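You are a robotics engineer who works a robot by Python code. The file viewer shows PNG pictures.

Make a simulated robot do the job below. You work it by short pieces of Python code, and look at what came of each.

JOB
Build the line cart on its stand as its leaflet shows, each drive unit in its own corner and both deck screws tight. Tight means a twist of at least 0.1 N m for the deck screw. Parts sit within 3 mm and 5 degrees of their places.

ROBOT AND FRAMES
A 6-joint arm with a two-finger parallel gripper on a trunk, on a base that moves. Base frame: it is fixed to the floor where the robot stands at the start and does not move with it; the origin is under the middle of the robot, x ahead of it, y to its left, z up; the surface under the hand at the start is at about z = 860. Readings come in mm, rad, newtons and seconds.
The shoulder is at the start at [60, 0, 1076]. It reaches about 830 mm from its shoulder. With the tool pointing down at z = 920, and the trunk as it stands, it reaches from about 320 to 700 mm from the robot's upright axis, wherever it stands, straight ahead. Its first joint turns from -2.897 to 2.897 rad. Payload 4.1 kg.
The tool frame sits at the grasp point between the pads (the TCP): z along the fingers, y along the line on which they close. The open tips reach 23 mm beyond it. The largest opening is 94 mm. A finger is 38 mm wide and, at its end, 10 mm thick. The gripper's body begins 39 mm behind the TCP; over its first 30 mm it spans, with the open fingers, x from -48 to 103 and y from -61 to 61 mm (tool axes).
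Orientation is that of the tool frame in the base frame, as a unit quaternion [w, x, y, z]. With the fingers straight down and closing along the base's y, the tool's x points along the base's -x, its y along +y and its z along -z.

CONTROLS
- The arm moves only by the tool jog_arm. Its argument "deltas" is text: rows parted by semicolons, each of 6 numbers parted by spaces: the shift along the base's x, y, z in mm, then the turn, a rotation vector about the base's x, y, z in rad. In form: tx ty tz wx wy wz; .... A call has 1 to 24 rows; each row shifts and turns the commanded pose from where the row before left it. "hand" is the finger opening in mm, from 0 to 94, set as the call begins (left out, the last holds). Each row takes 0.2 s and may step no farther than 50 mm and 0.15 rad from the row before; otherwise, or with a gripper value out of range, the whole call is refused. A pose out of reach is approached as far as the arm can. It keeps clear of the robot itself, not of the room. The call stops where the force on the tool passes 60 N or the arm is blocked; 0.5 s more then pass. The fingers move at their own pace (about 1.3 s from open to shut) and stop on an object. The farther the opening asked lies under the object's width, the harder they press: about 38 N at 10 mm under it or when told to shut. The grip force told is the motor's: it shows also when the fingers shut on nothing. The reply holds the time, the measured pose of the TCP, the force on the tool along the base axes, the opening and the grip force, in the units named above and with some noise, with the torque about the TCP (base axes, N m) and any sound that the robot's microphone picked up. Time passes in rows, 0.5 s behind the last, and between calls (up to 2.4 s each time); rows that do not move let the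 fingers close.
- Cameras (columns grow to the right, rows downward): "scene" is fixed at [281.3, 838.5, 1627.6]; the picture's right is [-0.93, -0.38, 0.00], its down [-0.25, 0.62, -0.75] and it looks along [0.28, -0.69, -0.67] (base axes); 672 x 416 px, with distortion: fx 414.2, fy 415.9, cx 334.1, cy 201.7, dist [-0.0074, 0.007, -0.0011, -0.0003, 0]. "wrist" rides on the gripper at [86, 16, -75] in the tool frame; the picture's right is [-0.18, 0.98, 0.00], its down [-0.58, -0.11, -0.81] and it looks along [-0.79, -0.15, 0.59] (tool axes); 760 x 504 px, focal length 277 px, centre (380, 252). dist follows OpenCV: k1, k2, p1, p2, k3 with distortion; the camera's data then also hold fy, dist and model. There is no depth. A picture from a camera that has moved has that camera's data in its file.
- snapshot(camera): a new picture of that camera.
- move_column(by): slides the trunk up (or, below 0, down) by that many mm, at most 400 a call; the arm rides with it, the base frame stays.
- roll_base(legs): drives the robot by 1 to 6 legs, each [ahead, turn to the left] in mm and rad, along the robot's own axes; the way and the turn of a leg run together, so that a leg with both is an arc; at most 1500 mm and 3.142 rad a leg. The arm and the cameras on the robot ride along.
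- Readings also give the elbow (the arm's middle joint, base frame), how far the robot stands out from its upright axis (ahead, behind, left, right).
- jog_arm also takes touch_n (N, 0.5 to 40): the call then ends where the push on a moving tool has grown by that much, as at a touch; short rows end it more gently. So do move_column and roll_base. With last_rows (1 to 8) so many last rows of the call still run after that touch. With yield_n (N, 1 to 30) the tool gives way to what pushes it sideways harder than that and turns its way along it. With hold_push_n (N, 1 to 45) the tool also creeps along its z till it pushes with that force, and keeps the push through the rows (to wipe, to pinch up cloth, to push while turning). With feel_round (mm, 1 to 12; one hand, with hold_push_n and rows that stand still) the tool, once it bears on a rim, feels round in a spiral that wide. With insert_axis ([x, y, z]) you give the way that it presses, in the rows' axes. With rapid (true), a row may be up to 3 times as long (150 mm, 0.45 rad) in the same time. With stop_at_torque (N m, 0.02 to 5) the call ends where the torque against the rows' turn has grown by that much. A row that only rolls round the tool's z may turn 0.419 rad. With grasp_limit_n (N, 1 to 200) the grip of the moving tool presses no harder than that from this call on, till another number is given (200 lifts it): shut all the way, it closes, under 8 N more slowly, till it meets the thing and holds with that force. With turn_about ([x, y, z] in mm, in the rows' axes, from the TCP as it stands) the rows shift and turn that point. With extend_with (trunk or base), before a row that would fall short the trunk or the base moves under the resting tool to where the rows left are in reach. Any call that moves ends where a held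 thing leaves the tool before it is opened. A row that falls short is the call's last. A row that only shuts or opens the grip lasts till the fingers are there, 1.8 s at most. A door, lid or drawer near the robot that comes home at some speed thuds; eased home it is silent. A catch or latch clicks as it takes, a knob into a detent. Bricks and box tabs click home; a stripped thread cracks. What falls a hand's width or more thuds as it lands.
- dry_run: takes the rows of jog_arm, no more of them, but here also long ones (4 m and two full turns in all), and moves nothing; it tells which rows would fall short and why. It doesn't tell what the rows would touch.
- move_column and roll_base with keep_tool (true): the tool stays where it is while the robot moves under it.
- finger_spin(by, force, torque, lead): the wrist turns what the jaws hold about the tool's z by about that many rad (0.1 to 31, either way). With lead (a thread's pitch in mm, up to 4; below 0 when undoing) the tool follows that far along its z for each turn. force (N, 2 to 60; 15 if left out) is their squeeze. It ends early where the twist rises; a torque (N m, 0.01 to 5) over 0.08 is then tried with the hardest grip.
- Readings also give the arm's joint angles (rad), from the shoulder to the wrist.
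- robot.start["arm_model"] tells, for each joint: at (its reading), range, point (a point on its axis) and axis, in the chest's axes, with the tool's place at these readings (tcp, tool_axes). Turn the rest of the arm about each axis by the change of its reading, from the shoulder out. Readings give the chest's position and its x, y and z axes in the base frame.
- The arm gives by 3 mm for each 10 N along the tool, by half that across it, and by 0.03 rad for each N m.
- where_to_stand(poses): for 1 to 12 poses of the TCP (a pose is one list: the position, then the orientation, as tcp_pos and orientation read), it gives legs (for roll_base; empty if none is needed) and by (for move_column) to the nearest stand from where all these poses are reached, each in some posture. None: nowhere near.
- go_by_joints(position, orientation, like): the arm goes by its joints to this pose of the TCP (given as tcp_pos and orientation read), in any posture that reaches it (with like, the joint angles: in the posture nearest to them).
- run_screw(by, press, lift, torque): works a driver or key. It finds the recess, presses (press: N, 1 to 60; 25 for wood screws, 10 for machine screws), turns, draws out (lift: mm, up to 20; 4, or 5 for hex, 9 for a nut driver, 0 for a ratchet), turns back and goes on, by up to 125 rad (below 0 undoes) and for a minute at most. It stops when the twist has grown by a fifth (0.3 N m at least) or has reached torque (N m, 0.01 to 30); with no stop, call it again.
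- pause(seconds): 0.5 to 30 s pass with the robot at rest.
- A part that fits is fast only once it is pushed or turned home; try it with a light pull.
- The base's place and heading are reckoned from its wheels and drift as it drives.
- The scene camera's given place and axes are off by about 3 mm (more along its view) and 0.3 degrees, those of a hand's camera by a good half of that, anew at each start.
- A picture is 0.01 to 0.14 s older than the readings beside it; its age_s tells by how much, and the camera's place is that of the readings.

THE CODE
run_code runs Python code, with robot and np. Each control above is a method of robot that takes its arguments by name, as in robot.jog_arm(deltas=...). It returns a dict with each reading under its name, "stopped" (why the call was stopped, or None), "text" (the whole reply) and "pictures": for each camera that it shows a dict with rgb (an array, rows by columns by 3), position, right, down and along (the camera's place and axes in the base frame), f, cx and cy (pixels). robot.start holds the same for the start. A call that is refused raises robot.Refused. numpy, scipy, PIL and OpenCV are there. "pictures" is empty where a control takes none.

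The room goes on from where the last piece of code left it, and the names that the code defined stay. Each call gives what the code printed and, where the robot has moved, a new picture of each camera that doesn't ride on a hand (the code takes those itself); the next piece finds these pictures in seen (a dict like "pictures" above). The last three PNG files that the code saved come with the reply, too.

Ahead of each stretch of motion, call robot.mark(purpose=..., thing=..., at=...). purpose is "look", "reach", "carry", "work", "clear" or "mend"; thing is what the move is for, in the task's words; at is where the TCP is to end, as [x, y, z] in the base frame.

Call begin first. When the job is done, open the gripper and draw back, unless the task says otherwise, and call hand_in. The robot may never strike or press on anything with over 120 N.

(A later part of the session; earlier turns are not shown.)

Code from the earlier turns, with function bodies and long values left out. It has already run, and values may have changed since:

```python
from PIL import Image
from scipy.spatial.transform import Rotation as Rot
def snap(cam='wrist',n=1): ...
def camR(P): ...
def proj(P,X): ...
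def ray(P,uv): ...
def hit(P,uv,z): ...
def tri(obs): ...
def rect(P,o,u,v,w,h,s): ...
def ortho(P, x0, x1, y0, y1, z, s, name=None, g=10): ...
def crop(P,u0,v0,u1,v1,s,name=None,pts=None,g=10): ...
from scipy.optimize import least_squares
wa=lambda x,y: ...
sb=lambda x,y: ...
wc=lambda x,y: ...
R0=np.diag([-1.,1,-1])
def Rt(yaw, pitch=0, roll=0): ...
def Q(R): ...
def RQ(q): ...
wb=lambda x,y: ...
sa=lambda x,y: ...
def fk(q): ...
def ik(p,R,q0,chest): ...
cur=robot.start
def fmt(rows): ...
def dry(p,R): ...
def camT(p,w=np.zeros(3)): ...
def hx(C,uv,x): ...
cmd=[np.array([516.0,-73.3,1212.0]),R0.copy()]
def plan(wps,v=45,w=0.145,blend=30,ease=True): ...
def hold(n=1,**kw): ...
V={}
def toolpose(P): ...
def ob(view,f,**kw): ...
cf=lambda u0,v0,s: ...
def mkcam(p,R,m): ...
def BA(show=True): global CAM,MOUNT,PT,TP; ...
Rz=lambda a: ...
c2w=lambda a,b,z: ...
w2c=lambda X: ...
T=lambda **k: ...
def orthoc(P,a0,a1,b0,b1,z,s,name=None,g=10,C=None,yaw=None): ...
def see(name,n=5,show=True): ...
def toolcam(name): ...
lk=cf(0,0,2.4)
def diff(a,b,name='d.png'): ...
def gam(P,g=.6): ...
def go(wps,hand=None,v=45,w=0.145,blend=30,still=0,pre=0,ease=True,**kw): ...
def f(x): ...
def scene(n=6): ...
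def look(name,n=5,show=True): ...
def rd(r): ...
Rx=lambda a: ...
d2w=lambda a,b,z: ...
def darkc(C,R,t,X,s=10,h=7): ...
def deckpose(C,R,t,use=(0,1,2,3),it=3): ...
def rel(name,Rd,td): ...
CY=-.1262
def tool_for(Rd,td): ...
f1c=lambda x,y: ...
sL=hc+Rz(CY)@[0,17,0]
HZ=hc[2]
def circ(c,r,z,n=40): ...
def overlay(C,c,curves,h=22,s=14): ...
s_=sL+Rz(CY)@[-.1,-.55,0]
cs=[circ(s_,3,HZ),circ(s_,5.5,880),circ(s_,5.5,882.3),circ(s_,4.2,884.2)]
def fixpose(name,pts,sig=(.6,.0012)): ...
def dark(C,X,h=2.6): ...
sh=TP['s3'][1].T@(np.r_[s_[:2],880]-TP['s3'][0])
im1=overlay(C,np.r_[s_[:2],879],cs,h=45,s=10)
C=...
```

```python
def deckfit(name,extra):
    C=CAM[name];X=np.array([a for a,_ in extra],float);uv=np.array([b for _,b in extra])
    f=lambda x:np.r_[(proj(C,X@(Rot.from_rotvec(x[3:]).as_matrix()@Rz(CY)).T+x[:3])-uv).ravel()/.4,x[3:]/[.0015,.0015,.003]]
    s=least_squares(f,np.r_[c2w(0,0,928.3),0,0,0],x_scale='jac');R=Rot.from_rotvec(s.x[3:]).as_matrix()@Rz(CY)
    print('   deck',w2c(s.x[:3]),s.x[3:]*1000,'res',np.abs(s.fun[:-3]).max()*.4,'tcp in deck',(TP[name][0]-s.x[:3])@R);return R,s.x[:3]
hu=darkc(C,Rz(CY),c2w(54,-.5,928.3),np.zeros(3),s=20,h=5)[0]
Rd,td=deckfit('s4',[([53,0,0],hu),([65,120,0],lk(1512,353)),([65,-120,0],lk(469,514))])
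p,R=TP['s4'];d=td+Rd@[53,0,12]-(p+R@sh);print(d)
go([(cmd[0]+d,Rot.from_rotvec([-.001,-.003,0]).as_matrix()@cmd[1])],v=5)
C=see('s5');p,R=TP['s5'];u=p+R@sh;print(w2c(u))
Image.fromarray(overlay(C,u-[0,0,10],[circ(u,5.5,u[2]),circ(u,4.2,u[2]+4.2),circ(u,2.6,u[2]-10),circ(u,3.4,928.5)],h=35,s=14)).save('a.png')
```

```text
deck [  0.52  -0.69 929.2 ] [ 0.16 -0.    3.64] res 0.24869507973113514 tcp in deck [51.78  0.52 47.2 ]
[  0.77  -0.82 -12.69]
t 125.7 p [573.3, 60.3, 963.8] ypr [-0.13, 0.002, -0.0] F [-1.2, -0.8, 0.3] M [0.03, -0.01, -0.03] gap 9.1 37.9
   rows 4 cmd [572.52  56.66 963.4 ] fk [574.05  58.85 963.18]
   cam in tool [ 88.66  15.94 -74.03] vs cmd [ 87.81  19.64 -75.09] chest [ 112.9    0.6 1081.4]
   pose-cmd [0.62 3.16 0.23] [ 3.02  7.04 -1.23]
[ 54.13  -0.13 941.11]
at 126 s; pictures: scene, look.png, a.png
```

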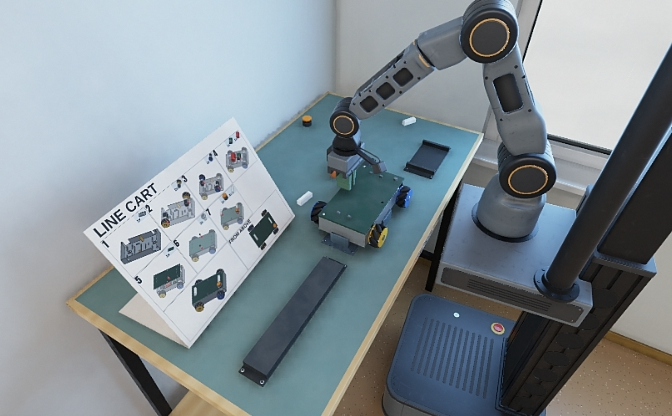

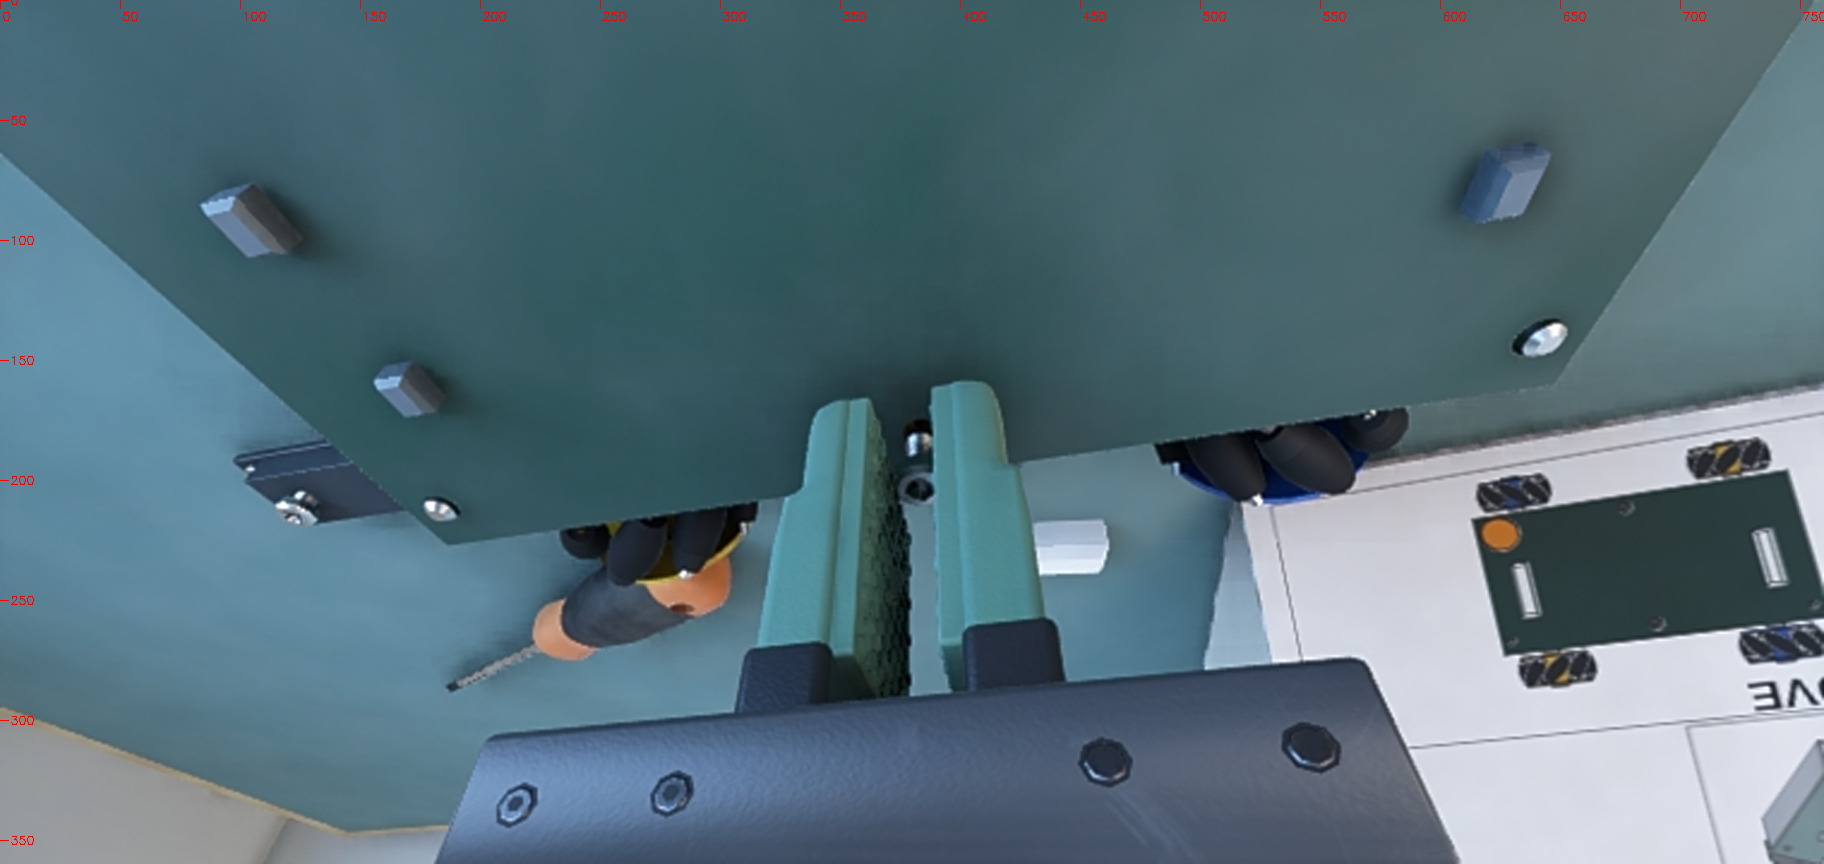

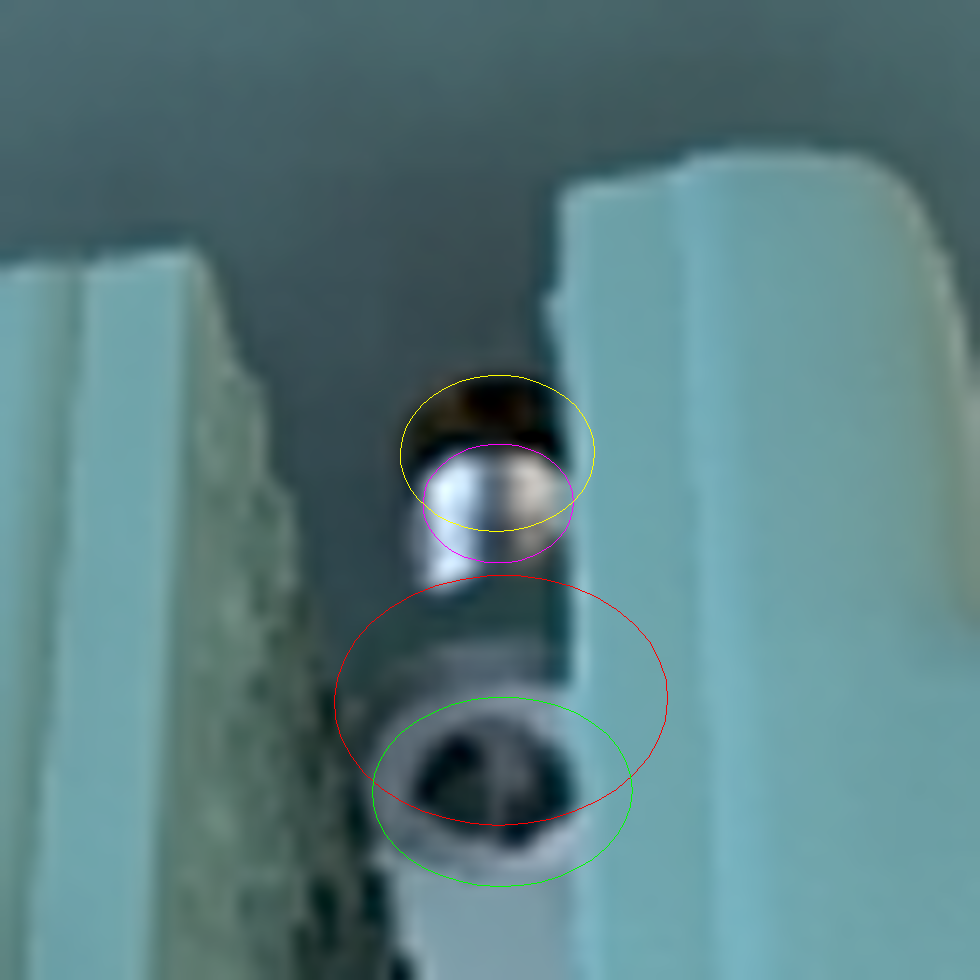

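```python
go([(cmd[0]+[-.2,0,-9.5],None)],v=1.5,touch_n=3.5,ease=False)
def shot(name):
    global C
    C=see(name,show=False);p,R=TP[name];u=p+R@sh;print('underside',w2c(u))
    im=overlay(C,u-[0,0,4],[circ(u,5.5,u[2]),circ(u,4.2,u[2]+4.2),circ(u,3.4,928.5)],h=35,s=12);Image.fromarray(im).save('a.png');return im
shot('s6');print(cur['text'])
```

```text
t 127.4 p [572.8, 60.8, 957.7] ypr [-0.13, -0.002, 0.0] F [0.3, 1.7, 0.6] M [0.02, 0.0, -0.01] gap 9.2 37.3
   >> stopped in row 6: the force on the tool changed by as much as was asked; the commanded pose now lies on the row's line, as far along as the tool got
   rows 7 cmd [572.4   56.66 957.7 ] fk [573.74  59.42 957.59]
   cam in tool [ 87.47  13.76 -74.97] vs cmd [ 87.36  17.88 -75.28] chest [ 112.8    0.6 1081.4]
   pose-cmd [0.59 2.84 0.33] [ 0.45  3.29 -1.64]
underside [ 54.11  -0.52 935.51]
t: 127.4
tcp_pos: [572.8, 60.8, 957.7]
orientation: [0.001, 0.065, 0.998, 0.0]
contact_force: [0.3, 1.7, 0.6]
moment: [0.02, 0.0, -0.01]
finger_gap: 9.2
gripper_force: 37.3
joint angles: [-0.148, 0.377, 0.0, 2.018, -0.003, 0.745, 0.281]
elbow: [320.6, 22.0, 1356.1]
joints allow a turn about the tool's z of: [2.618, -3.142]
trunk travel left (down, up): [-511.0, 79.0]
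robot x, y, heading: [111.8, 1.9, -0.005]
stands out: [509.0, 255.0, 272.0, 268.0]
chest position: [112.8, 0.6, 1081.4]
chest axes: [[1.0, 0.0014, 0.0001], [-0.0014, 1.0, -0.0001], [-0.0001, 0.0001, 1.0]]
stopped in row 6: the force on the tool changed by as much as was asked; the commanded pose now lies on the row's line, as far along as the tool got
at 127 s; pictures: scene, a.png
```

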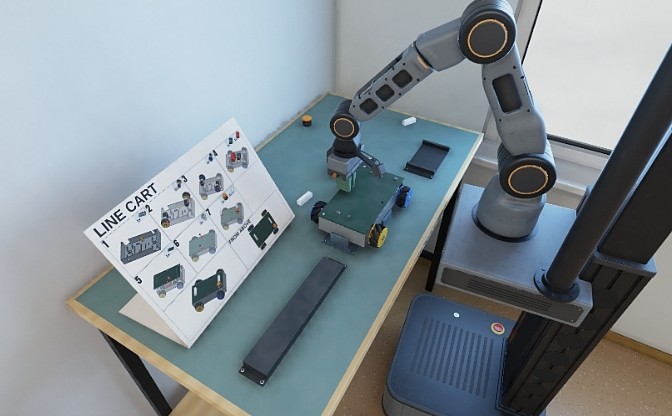

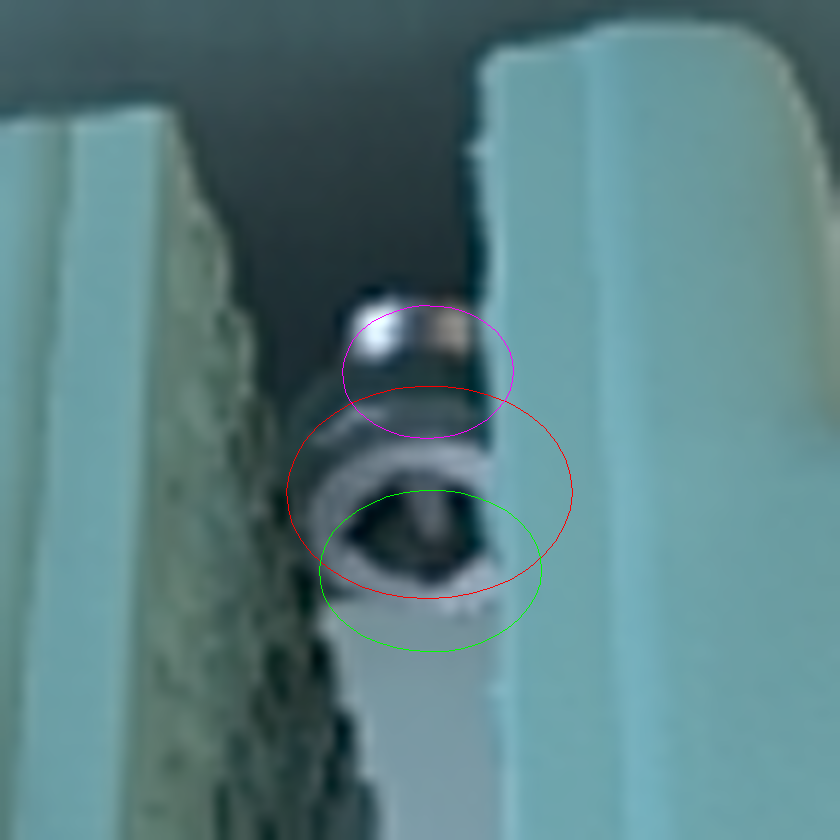

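```python
P=snap('wrist',12);V['s6']['rgb']=P['rgb'];CAM['s6']['rgb']=P['rgb']
def zoom(names,g=.55,box=(360,168,404,220),s=13): 
    Image.fromarray(np.hstack([crop(gam(V[n],g),*box,s) for n in names])).save('a.png')
zoom(['s3','s5','s6'])
crop(V['s6'],0,0,760,360,2.4,'look.png',g=50)
S2=scene(10);crop(S2,325,160,370,205,20,'b.png');
```

```text
at 127 s; pictures: a.png, look.png, b.png
```

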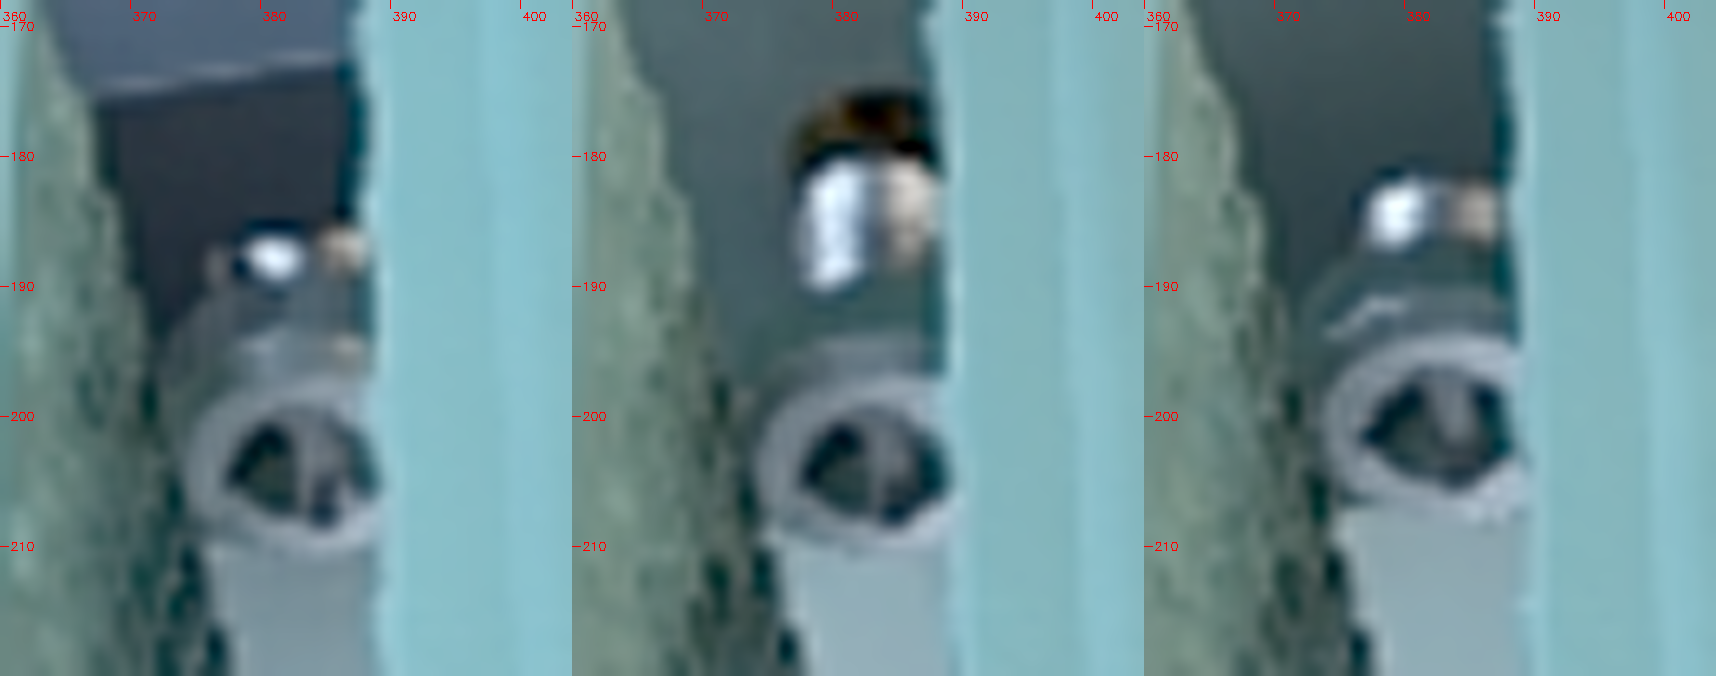

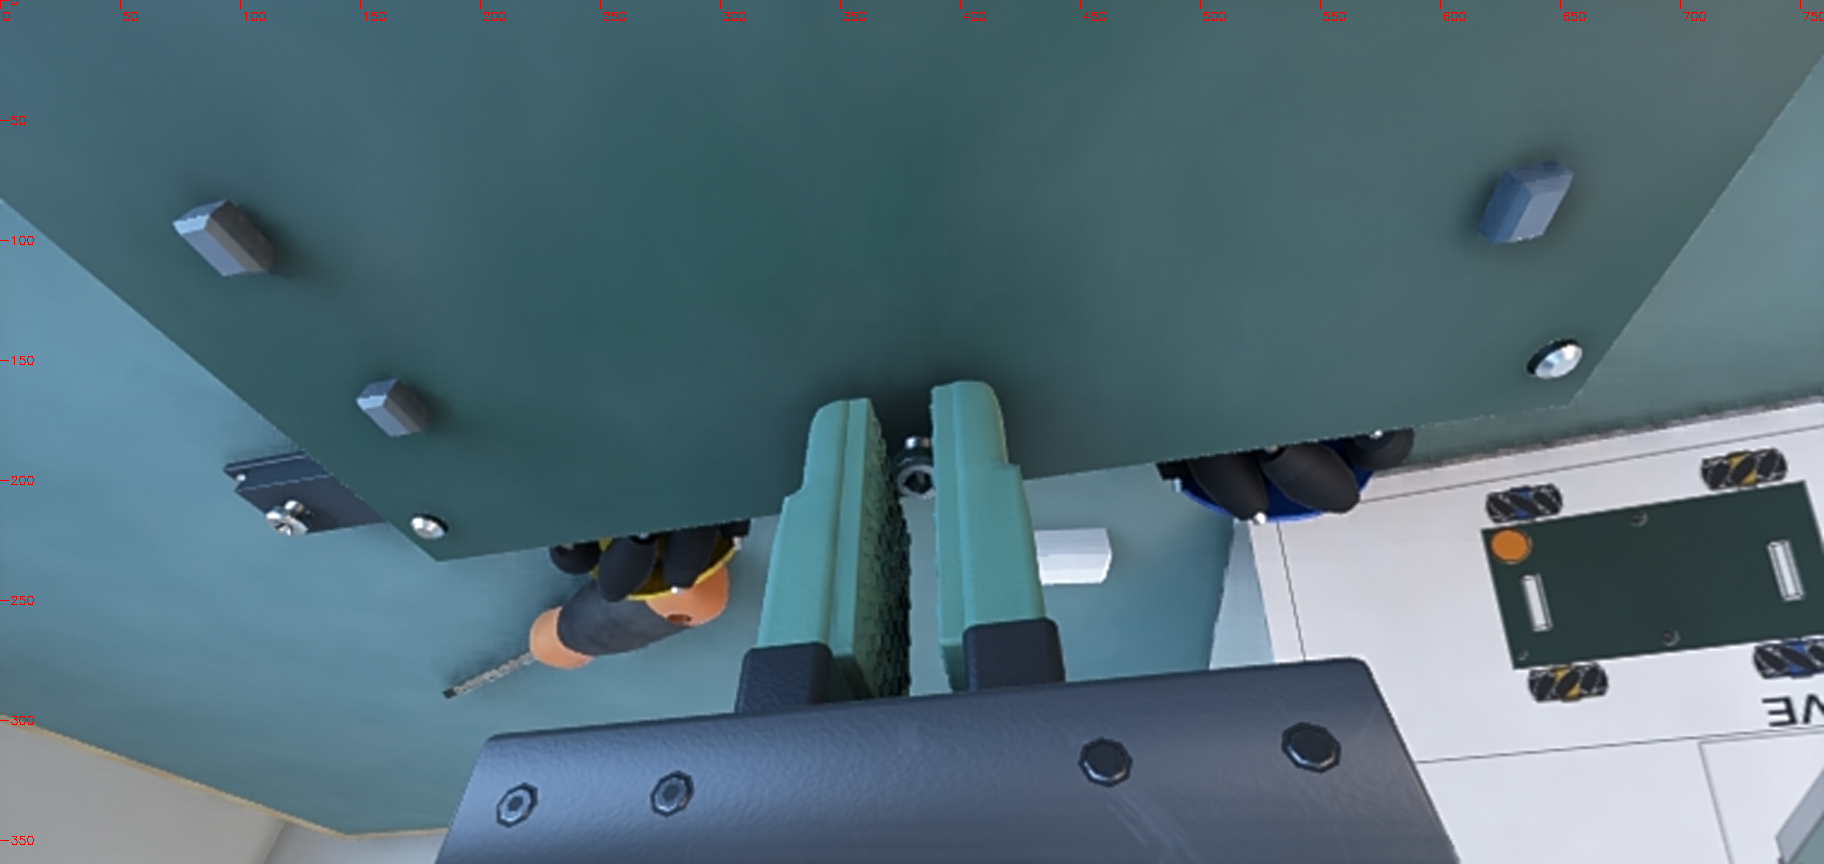

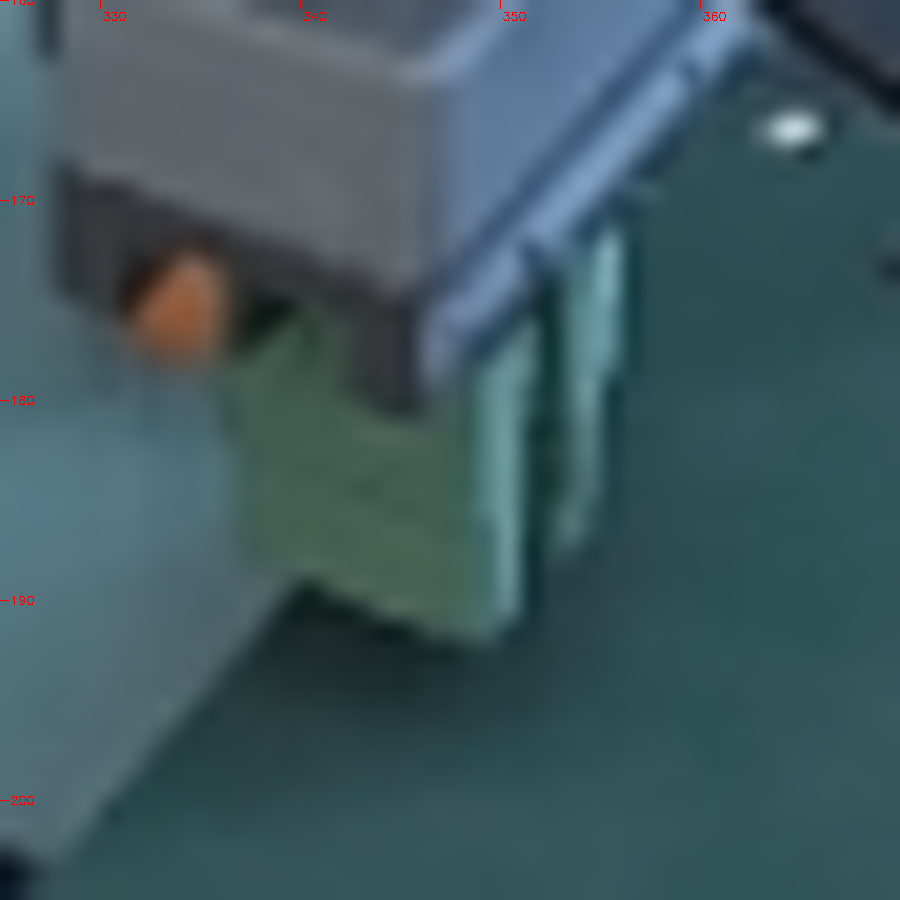

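```python
robot.mark(purpose='work',thing='deck screw',at=c2w(53,0,952).tolist())
def spin(**k):
    r=rd(robot.finger_spin(**k));print(r['joint angles'],[l for l in r['text'].split('\n') if l.startswith('joints allow')]);return r
r=spin(by=12,force=15,torque=.18,lead=1.0)
shot('s7');zoom(['s6','s7']);crop(V['s7'],0,0,760,360,2.4,'look.png',g=50);
```

```text
t 157.9 p [572.4, 59.7, 955.8] ypr [0.431, -0.01, -0.0] F [0.0, -0.3, 0.0] M [0.0, 0.02, -0.01] gap 17.6 0.1
   >> mean force: [0.18, 0.02, 0.22] | fingers rolled: 12.008 | strokes: 6
[-0.145, 0.377, 0.0, 2.025, 0.005, 0.728, -0.286] []
   cam in tool [ 86.25  15.69 -74.49] vs cmd [ 82.06 -30.03 -72.09] chest [ 112.8    0.6 1081.4]
   pose-cmd [ 1.    2.83 -1.66] [  2.11  -5.71 557.46]
underside [ 54.52  -0.12 933.53]
at 158 s; pictures: scene, a.png, look.png
```

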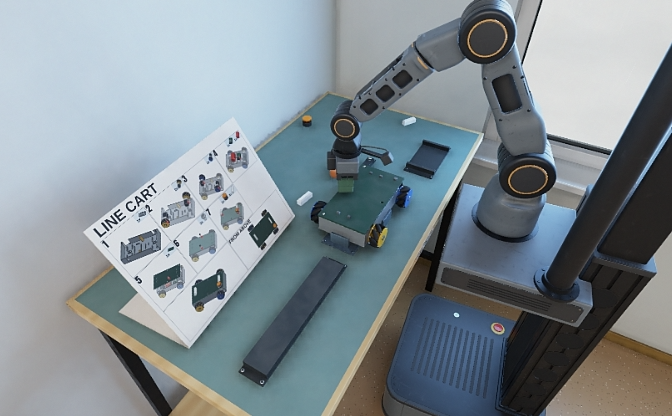

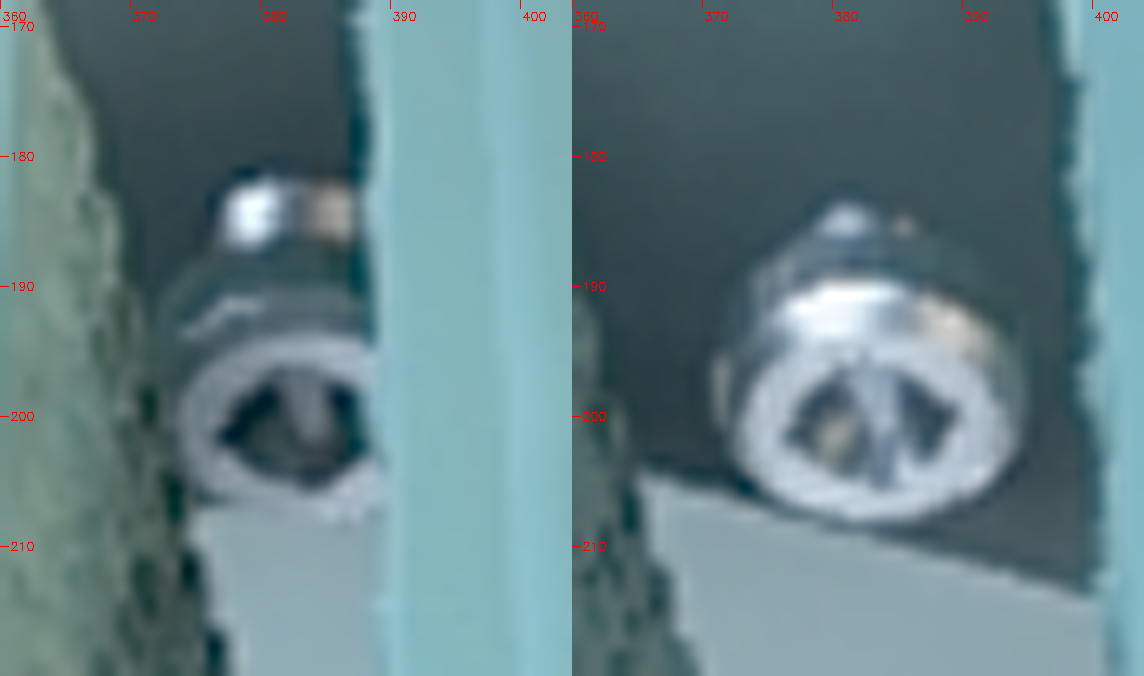

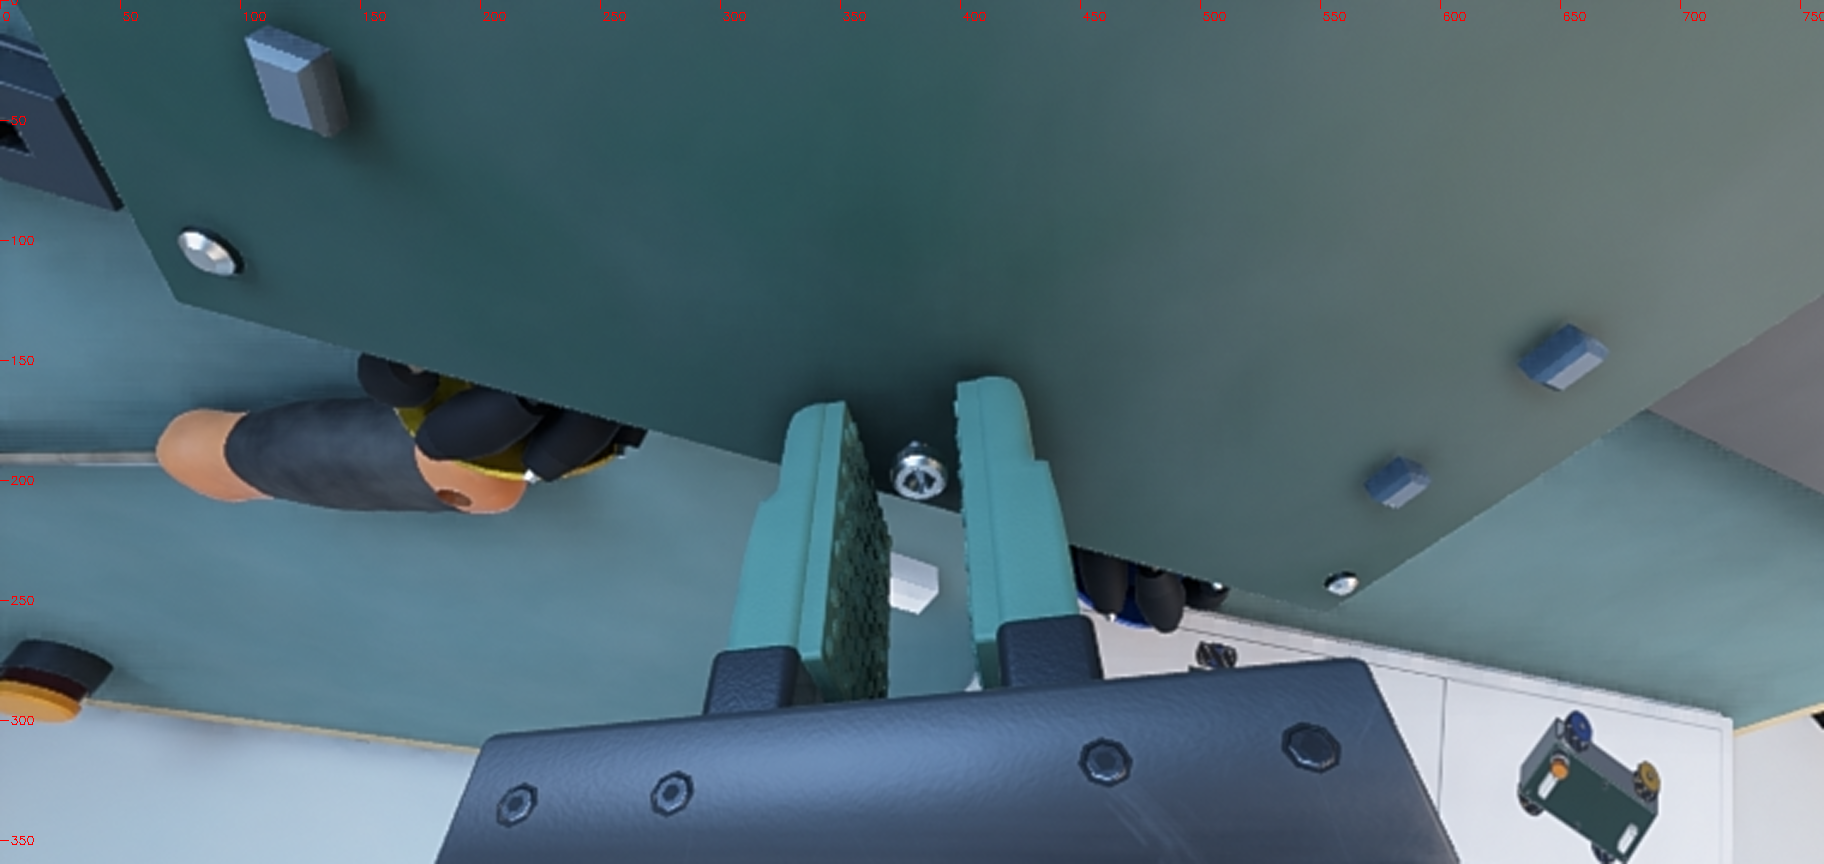

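```python
r=spin(by=31,force=15,torque=.2,lead=1.0)
shot('s8');zoom(['s7','s8']);crop(V['s8'],0,0,760,360,2.4,'look.png',g=50);print(r['stopped'])
```

```text
t 214.1 p [572.5, 60.6, 953.0] ypr [-2.059, -0.001, 0.006] F [0.1, -0.4, 0.7] M [0.0, -0.02, -0.01] gap 17.2 0.0
   >> mean force: [0.09, -0.22, 0.25] | fingers rolled: 21.118 | strokes: 10 | stopped: it turns too hard, or the strokes slip, at about 0.15 N m
[-0.148, 0.386, 0.0, 2.025, -0.009, 0.726, 2.217] []
   cam in tool [ 85.4   15.37 -74.72] vs cmd [-43.98  78.62 -69.88] chest [ 112.8    0.6 1081.4]
   pose-cmd [-0.23  2.84 -4.68] [    7.78    -6.6  -1932.01]
underside [ 52.99  -1.36 930.51]
it turns too hard, or the strokes slip, at about 0.15 N m
at 214 s; pictures: scene, a.png, look.png
```

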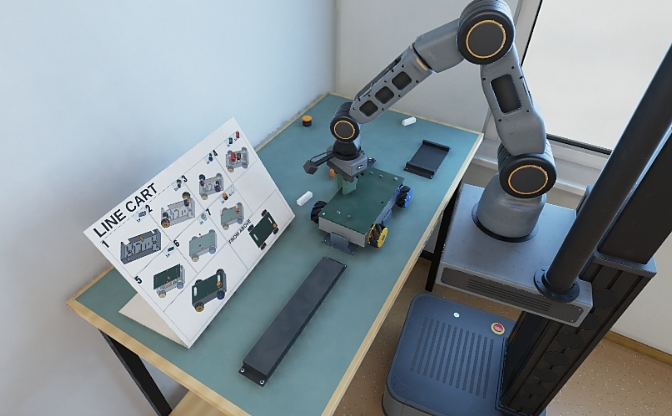

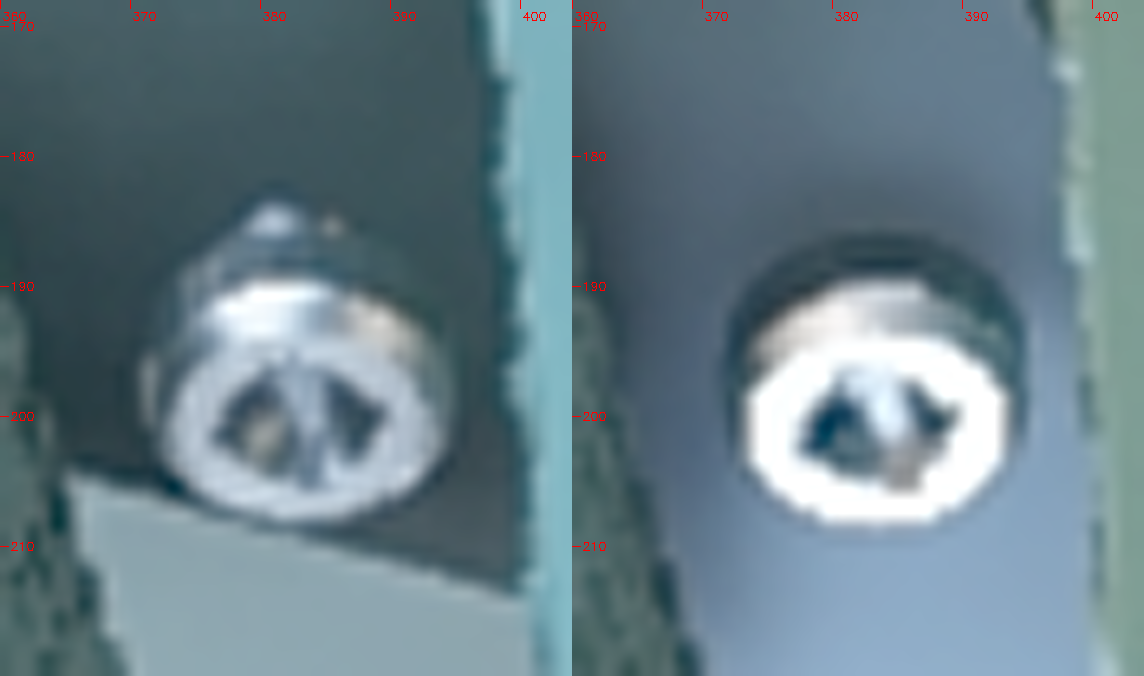

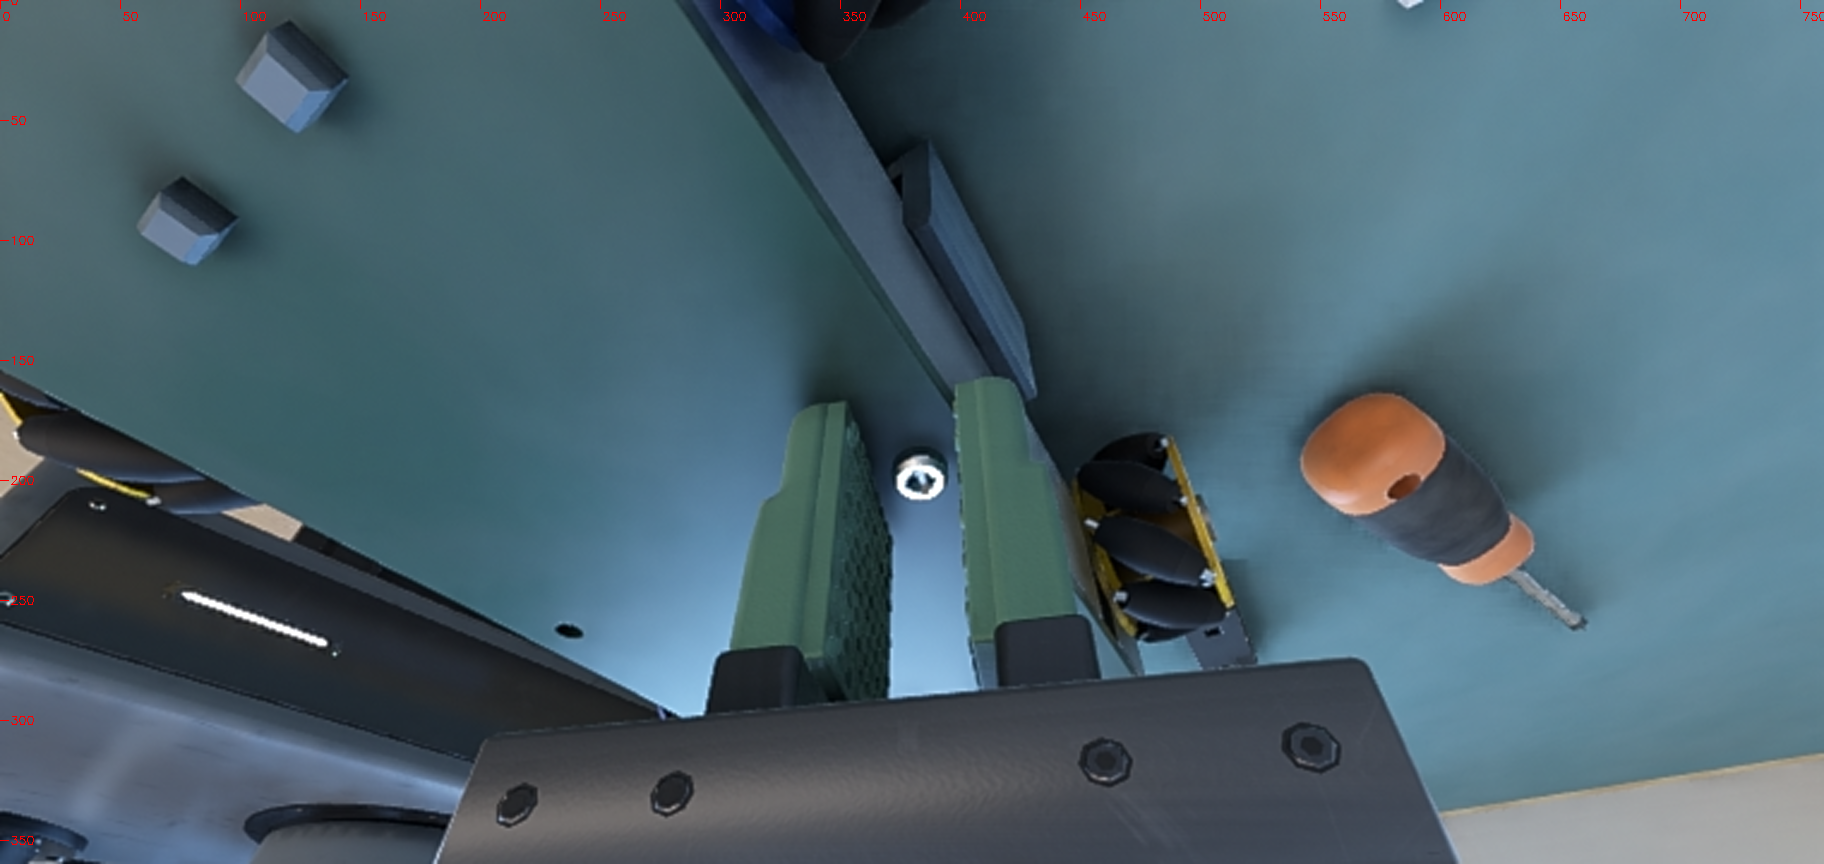

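```python
print(list(CAM.keys()))
print(PT)
C=see('t0')
print(TP['t0'])
```

```text
['S', 'W0', 'W1', 'bd1', 'bt1', 'bt3', 'c1', 'dk8', 'f1', 'f2', 'l1', 'n1', 'n2', 'r1', 'r2', 's1', 'y1a', 'y2a', 's2', 's3', 's4', 's5', 's6', 's7', 's8']
{'postN': array([467.57,  73.54, 924.07]), 'postF': array([572.64,  60.31, 924.23]), 'cornerNL': array([470.81, 193.71, 923.93]), 'cornerNR': array([443.65, -43.85, 924.01]), 'cornerFR': array([569.13, -60.26, 923.45]), 'wallN_R': array([447.79,   0.37, 923.71]), 'wallN_L': array([466.41, 149.02, 924.2 ]), 'wallF_L': array([592.49, 133.66, 923.62]), 'wallF_R': array([573.68, -15.46, 924.23]), 'deckholeL': array([ 480.84, -148.73,  883.17]), 'deckholeM': array([ 466.84, -258.73,  882.88]), 'stud': array([ 448.17, -165.09,  887.78]), 'beacon': array([ 853.38, -293.14,  886.19]), 'tip': array([ 704.79, -240.58,  866.16]), 'cornerFL': array([596.61, 176.58, 923.64]), 'b1g1': array([518.96, 282.  , 905.85]), 'b1g2': array([522.12, 307.56, 905.81]), 'b1g3': array([503.47, 309.8 , 905.58]), 'b1g4': array([500.01, 283.63, 905.58]), 'b1m1': array([553.06, 278.12, 905.65]), 'b1m2': array([556.03, 302.53, 905.65]), 'y1m1': array([562.61, 353.4 , 905.54]), 'y1m2': array([565.33, 378.14, 905.7 ]), 'rs1': array([545.79, 246.16, 865.73]), 'y1g1': array([528.42, 356.65, 905.72]), 'y1g2': array([531.45, 382.48, 905.89]), 'y1g3': array([512.81, 385.44, 905.99]), 'y1g4': array([509.74, 359.18, 905.68]), 'b2g1': array([537.62, 431.84, 905.7 ]), 'b2g2': array([540.78, 457.74, 905.67]), 'b2g3': array([522.28, 460.54, 906.02]), 'b2g4': array([520.75, 432.44, 902.54]), 'y2g1': array([547.62, 507.68, 905.24]), 'y2g2': array([551.06, 533.35, 904.75]), 'y2g3': array([531.86, 535.53, 905.88]), 'y2g4': array([529.01, 509.78, 905.04]), 'y2m1': array([581.94, 503.38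, 904.78]), 'y2m2': array([585.14, 528.62, 904.78]), 'rs3': array([586.06, 561.25, 864.94]), 'rs4': array([539.79, 566.99, 865.9 ]), 'ss': array([541.85, -70.71, 866.11]), 'hs1': array([ 578.01, -105.58,  865.49]), 'hs2': array([ 590.  , -107.05,  865.73]), 'blkR1': array([504.88,  -2.55, 885.68]), 'blkR2': array([517.05,  -3.18, 886.45]), 'ribNRo': array([492.51, -26.27, 884.88]), 'ribFRi0': array([528.3 ,   1.35, 885.31]), 'ribFRi1': array([556.66,  -0.44, 886.75]), 'ribFRo1': array([553.9 , -34.21, 884.97]), 'hL0': array([502.03,  51.73, 885.62]), 'hL1': array([533.07,  48.23, 886.4 ]), 'hS0': array([515.2 ,  28.83, 885.77]), 'hS1': array([531.28,  26.41, 885.61]), 'hL0r': array([501.73,  46.75, 885.12]), 'hS0r': array([514.71,  24.04, 885.49]), 'bR0': array([493.71,  81.92, 885.66]), 'blkRt': array([507.35,  -6.39, 896.24]), 'hSt': array([530.39,  22.03, 891.23]), 'hLt': array([532.19,  44.38, 892.13]), 'flo': array([444.08, -40.38, 886.71]), 'b1gb': array([518.96, 282.17, 880.84]), 'rk1': array([551.65, 255.11, 879.81]), 'rk2': array([496.65, 261.63, 879.68]), 'rs2': array([499.7 , 251.54, 866.58]), 'bdNR': array([ 581.26, -374.94,  872.92]), 'bdNL': array([ 575.21, -336.81,  872.83]), 'bdFR': array([ 640.89, -365.12,  873.13]), 'bdFL': array([ 633.27, -327.6 ,  873.77]), 'bdNLb': array([ 574.83, -337.15,  860.2 ]), 'batNR': array([ 698.23, -363.1 ,  886.  ]), 'batFR': array([ 733.01, -357.92,  886.37]), 'batNL': array([ 691.17, -300.19,  881.7 ]), 'batFL': array([ 726.37, -296.08,  879.41]), 'batNLb': array([ 686.93, -296.33,  861.13]), 'dFLt': array([ 493.85, -141.49,  882.85]), 'dFLb': array([ 493.83, -141.49,  878.43]), 's1b0': array([ 415.44, -157.83,  882.99]), 's1b1': array([ 423.9 , -160.52,  881.93]), 's1sh': array([ 415.51, -157.7 ,  887.56]), 's1sh2': array([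 414.79, -164.46,  887.07]), 's1t': array([ 421.84, -163.18,  889.5 ]), 's2b0': array([ 445.13, -161.57,  883.02]), 's2b1': array([ 453.13, -162.36,  883.18]), 's2sh': array([ 444.85, -160.01,  888.42]), 's2sh2': array([ 444.24, -166.94,  888.09]), 's2t': array([ 451.67, -167.25,  889.25]), 'deckholeR': array([ 453.24, -369.24,  882.59]), 'dFR': array([ 463.97, -380.21,  881.51]), 'dNL': array([ 364.48, -125.09,  883.61]), 'hoNL': array([ 572.07, -110.74,  875.41]), 'hoNR': array([ 564.7 , -169.26,  875.8 ]), 'hoFL': array([ 592.55, -112.47,  875.99]), 'hoB': array([ 562.34, -181.01,  864.15]), 'hoFR': array([ 585.56, -171.87,  876.09])}
   cam in tool [ 85.4   15.37 -74.72] vs cmd [-43.98  78.62 -69.88] chest [ 112.8    0.6 1081.4]
   pose-cmd [-0.23  2.84 -4.68] [    7.78    -6.6  -1932.01]
(array([572.17,  59.51, 953.02]), array([[ 0.47,  0.88,  0.01],
       [ 0.88, -0.47, -0.  ],
       [-0.  ,  0.01, -1.  ]]))
at 214 s; pictures: look.png
```

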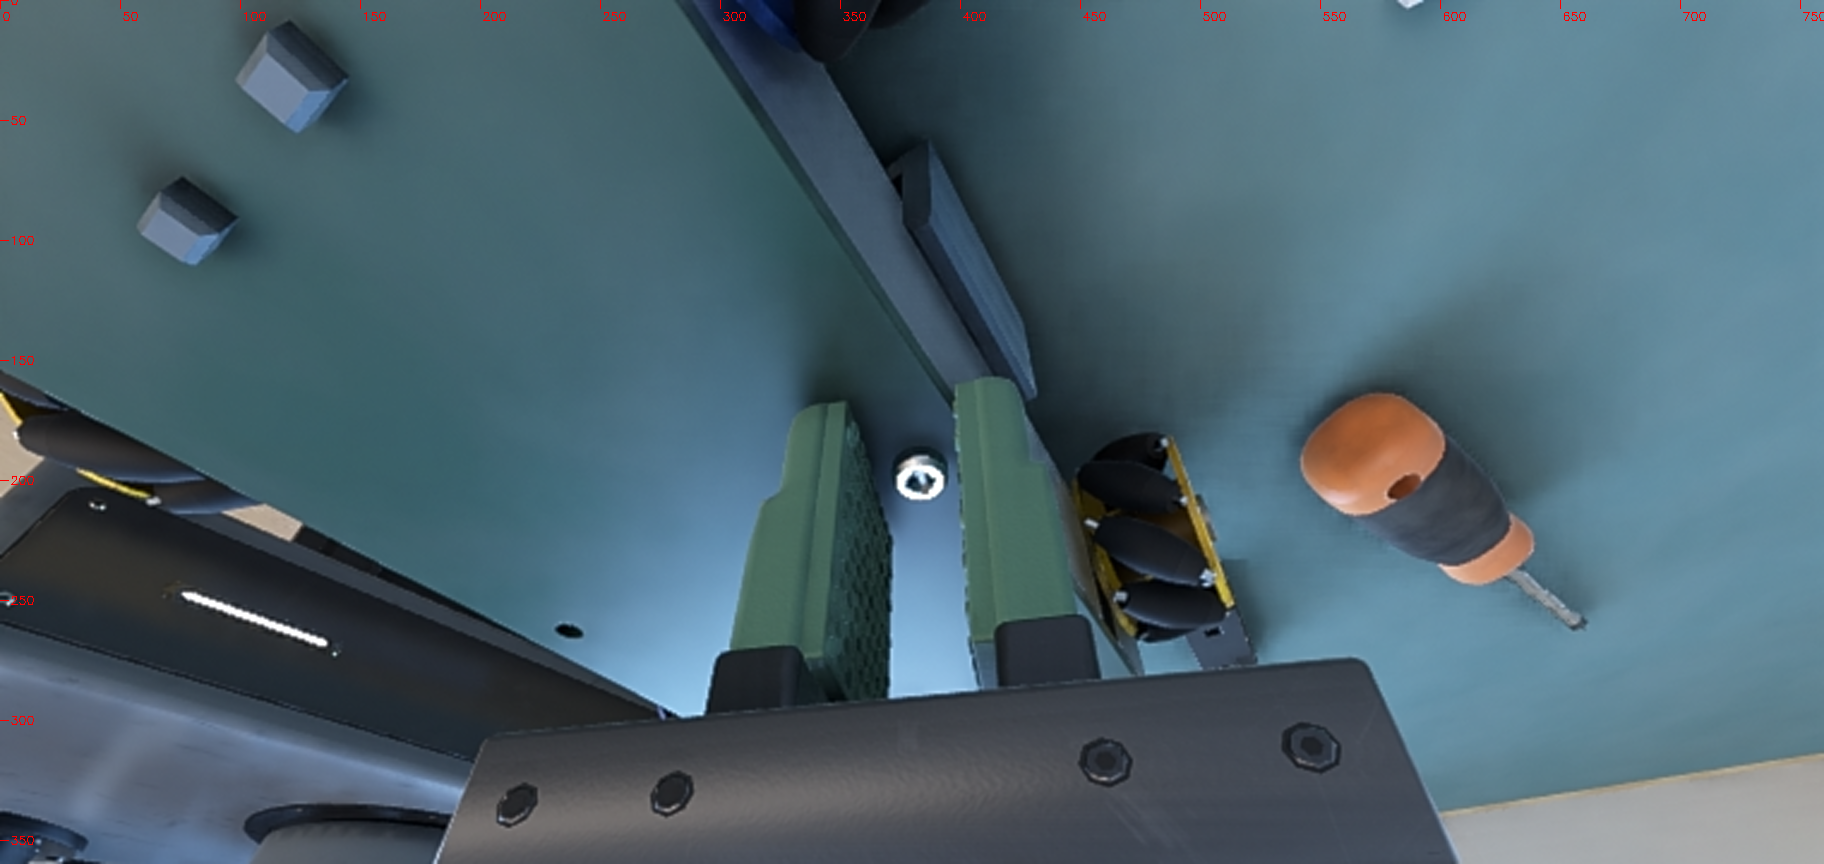

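```python
cmd[0]=np.array([572.4,56.7,952.5]); cmd[1]=Rt(-2.059)
robot.mark(purpose='work',thing='far deck screw',at=[572.5,60.2,953])
r=hold(1,hand=0,grasp_limit_n=200)
print(r['text'][:330])
rows=np.zeros((10,6));rows[:,5]=-0.025
r=rd(robot.jog_arm(deltas=fmt(rows),stop_at_torque=0.16))
print(r['text'])
```

```text
t 214.9 p [572.6, 60.6, 953.1] ypr [-2.059, -0.001, 0.006] F [0.5, -0.1, 0.0] M [0.03, 0.04, 0.0] gap 9.1 37.9
   >> mean force: [0.17, -0.39, 0.39]
t: 214.9
tcp_pos: [572.6, 60.6, 953.1]
orientation: [0.003, 0.857, 0.515, 0.001]
contact_force: [0.5, -0.1, 0.0]
mean force: [0.17, -0.39, 0.39]
moment: [0.03, 0.04, 0.0]
finger_gap: 9.1
gripper_force: 37.9
joint angles: [-0.148, 0.386, 0.0, 2.025, -0.009, 0.726, 2.217]
elbow: [325.5, 27.1, 1357.0]
joints allow a turn about the 
t 217.7 p [572.6, 60.6, 953.2] ypr [-2.307, -0.002, 0.005] F [0.7, 0.1, 1.4] M [0.0, 0.0, 0.07] gap 8.9 38.2
t: 217.7
tcp_pos: [572.6, 60.6, 953.2]
orientation: [0.003, 0.914, 0.405, 0.0]
contact_force: [0.7, 0.1, 1.4]
moment: [0.0, 0.0, 0.07]
finger_gap: 8.9
gripper_force: 38.2
joint angles: [-0.15, 0.389, 0.0, 2.021, -0.009, 0.733, 2.464]
elbow: [325.5, 27.1, 1357.0]
joints allow a turn about the tool's z of: [0.524, -5.411]
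trunk travel left (down, up): [-511.0, 79.0]
robot x, y, heading: [111.7, 1.9, -0.005]
stands out: [559.0, 255.0, 272.0, 268.0]
chest position: [112.8, 0.5, 1081.4]
chest axes: [[1.0, 0.0015, 0.0], [-0.0015, 1.0, -0.0001], [0.0, 0.0001, 1.0]]
at 218 s; pictures: scene
```

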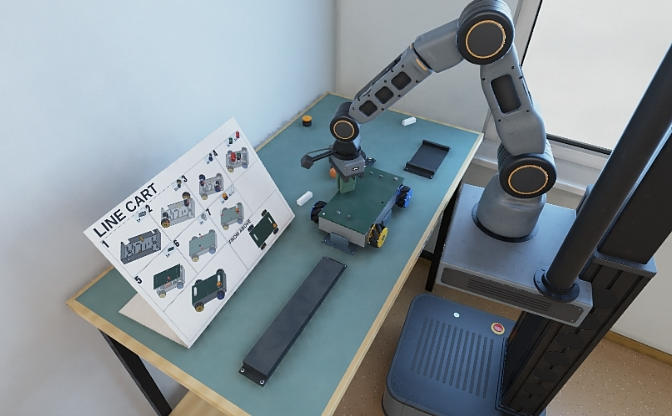

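```python
cmd[1]=Rt(-2.309)
C=see('t1',n=8)
ims=[]
for nm in ['s7','s8','t0','t1']:
    p=TP[nm][0]
    print(nm,TP[nm][0],Rot.from_matrix(TP[nm][1]@R0.T).as_rotvec())
    ims.append(ortho(CAM[nm],560,585,47,72,932.7,18,None,g=0))
Image.fromarray(np.hstack(ims)).save('a.png')
r=hold(3)
```

```text
cam in tool [ 85.56  16.2  -73.92] vs cmd [ 88.78  13.18 -74.5 ] chest [ 112.8    0.5 1081.4]
   pose-cmd [-0.05  3.04  0.34] [-6.1  -1.43  1.57]
s7 [573.41  59.49 956.04] [ 0.   -0.01  0.43]
s8 [572.17  59.51 953.02] [ 0.   -0.01 -2.06]
t0 [572.17  59.51 953.02] [ 0.   -0.01 -2.06]
t1 [572.35  59.74 952.84] [-0.   -0.01 -2.31]
t 218.4 p [572.6, 60.6, 953.1] ypr [-2.31, -0.002, 0.005] F [0.4, -1.2, 0.4] M [0.01, -0.03, -0.05] gap 8.9 38.5
   >> mean force: [-0.2, -0.67, 0.45]
at 218 s; pictures: scene, look.png, a.png
```

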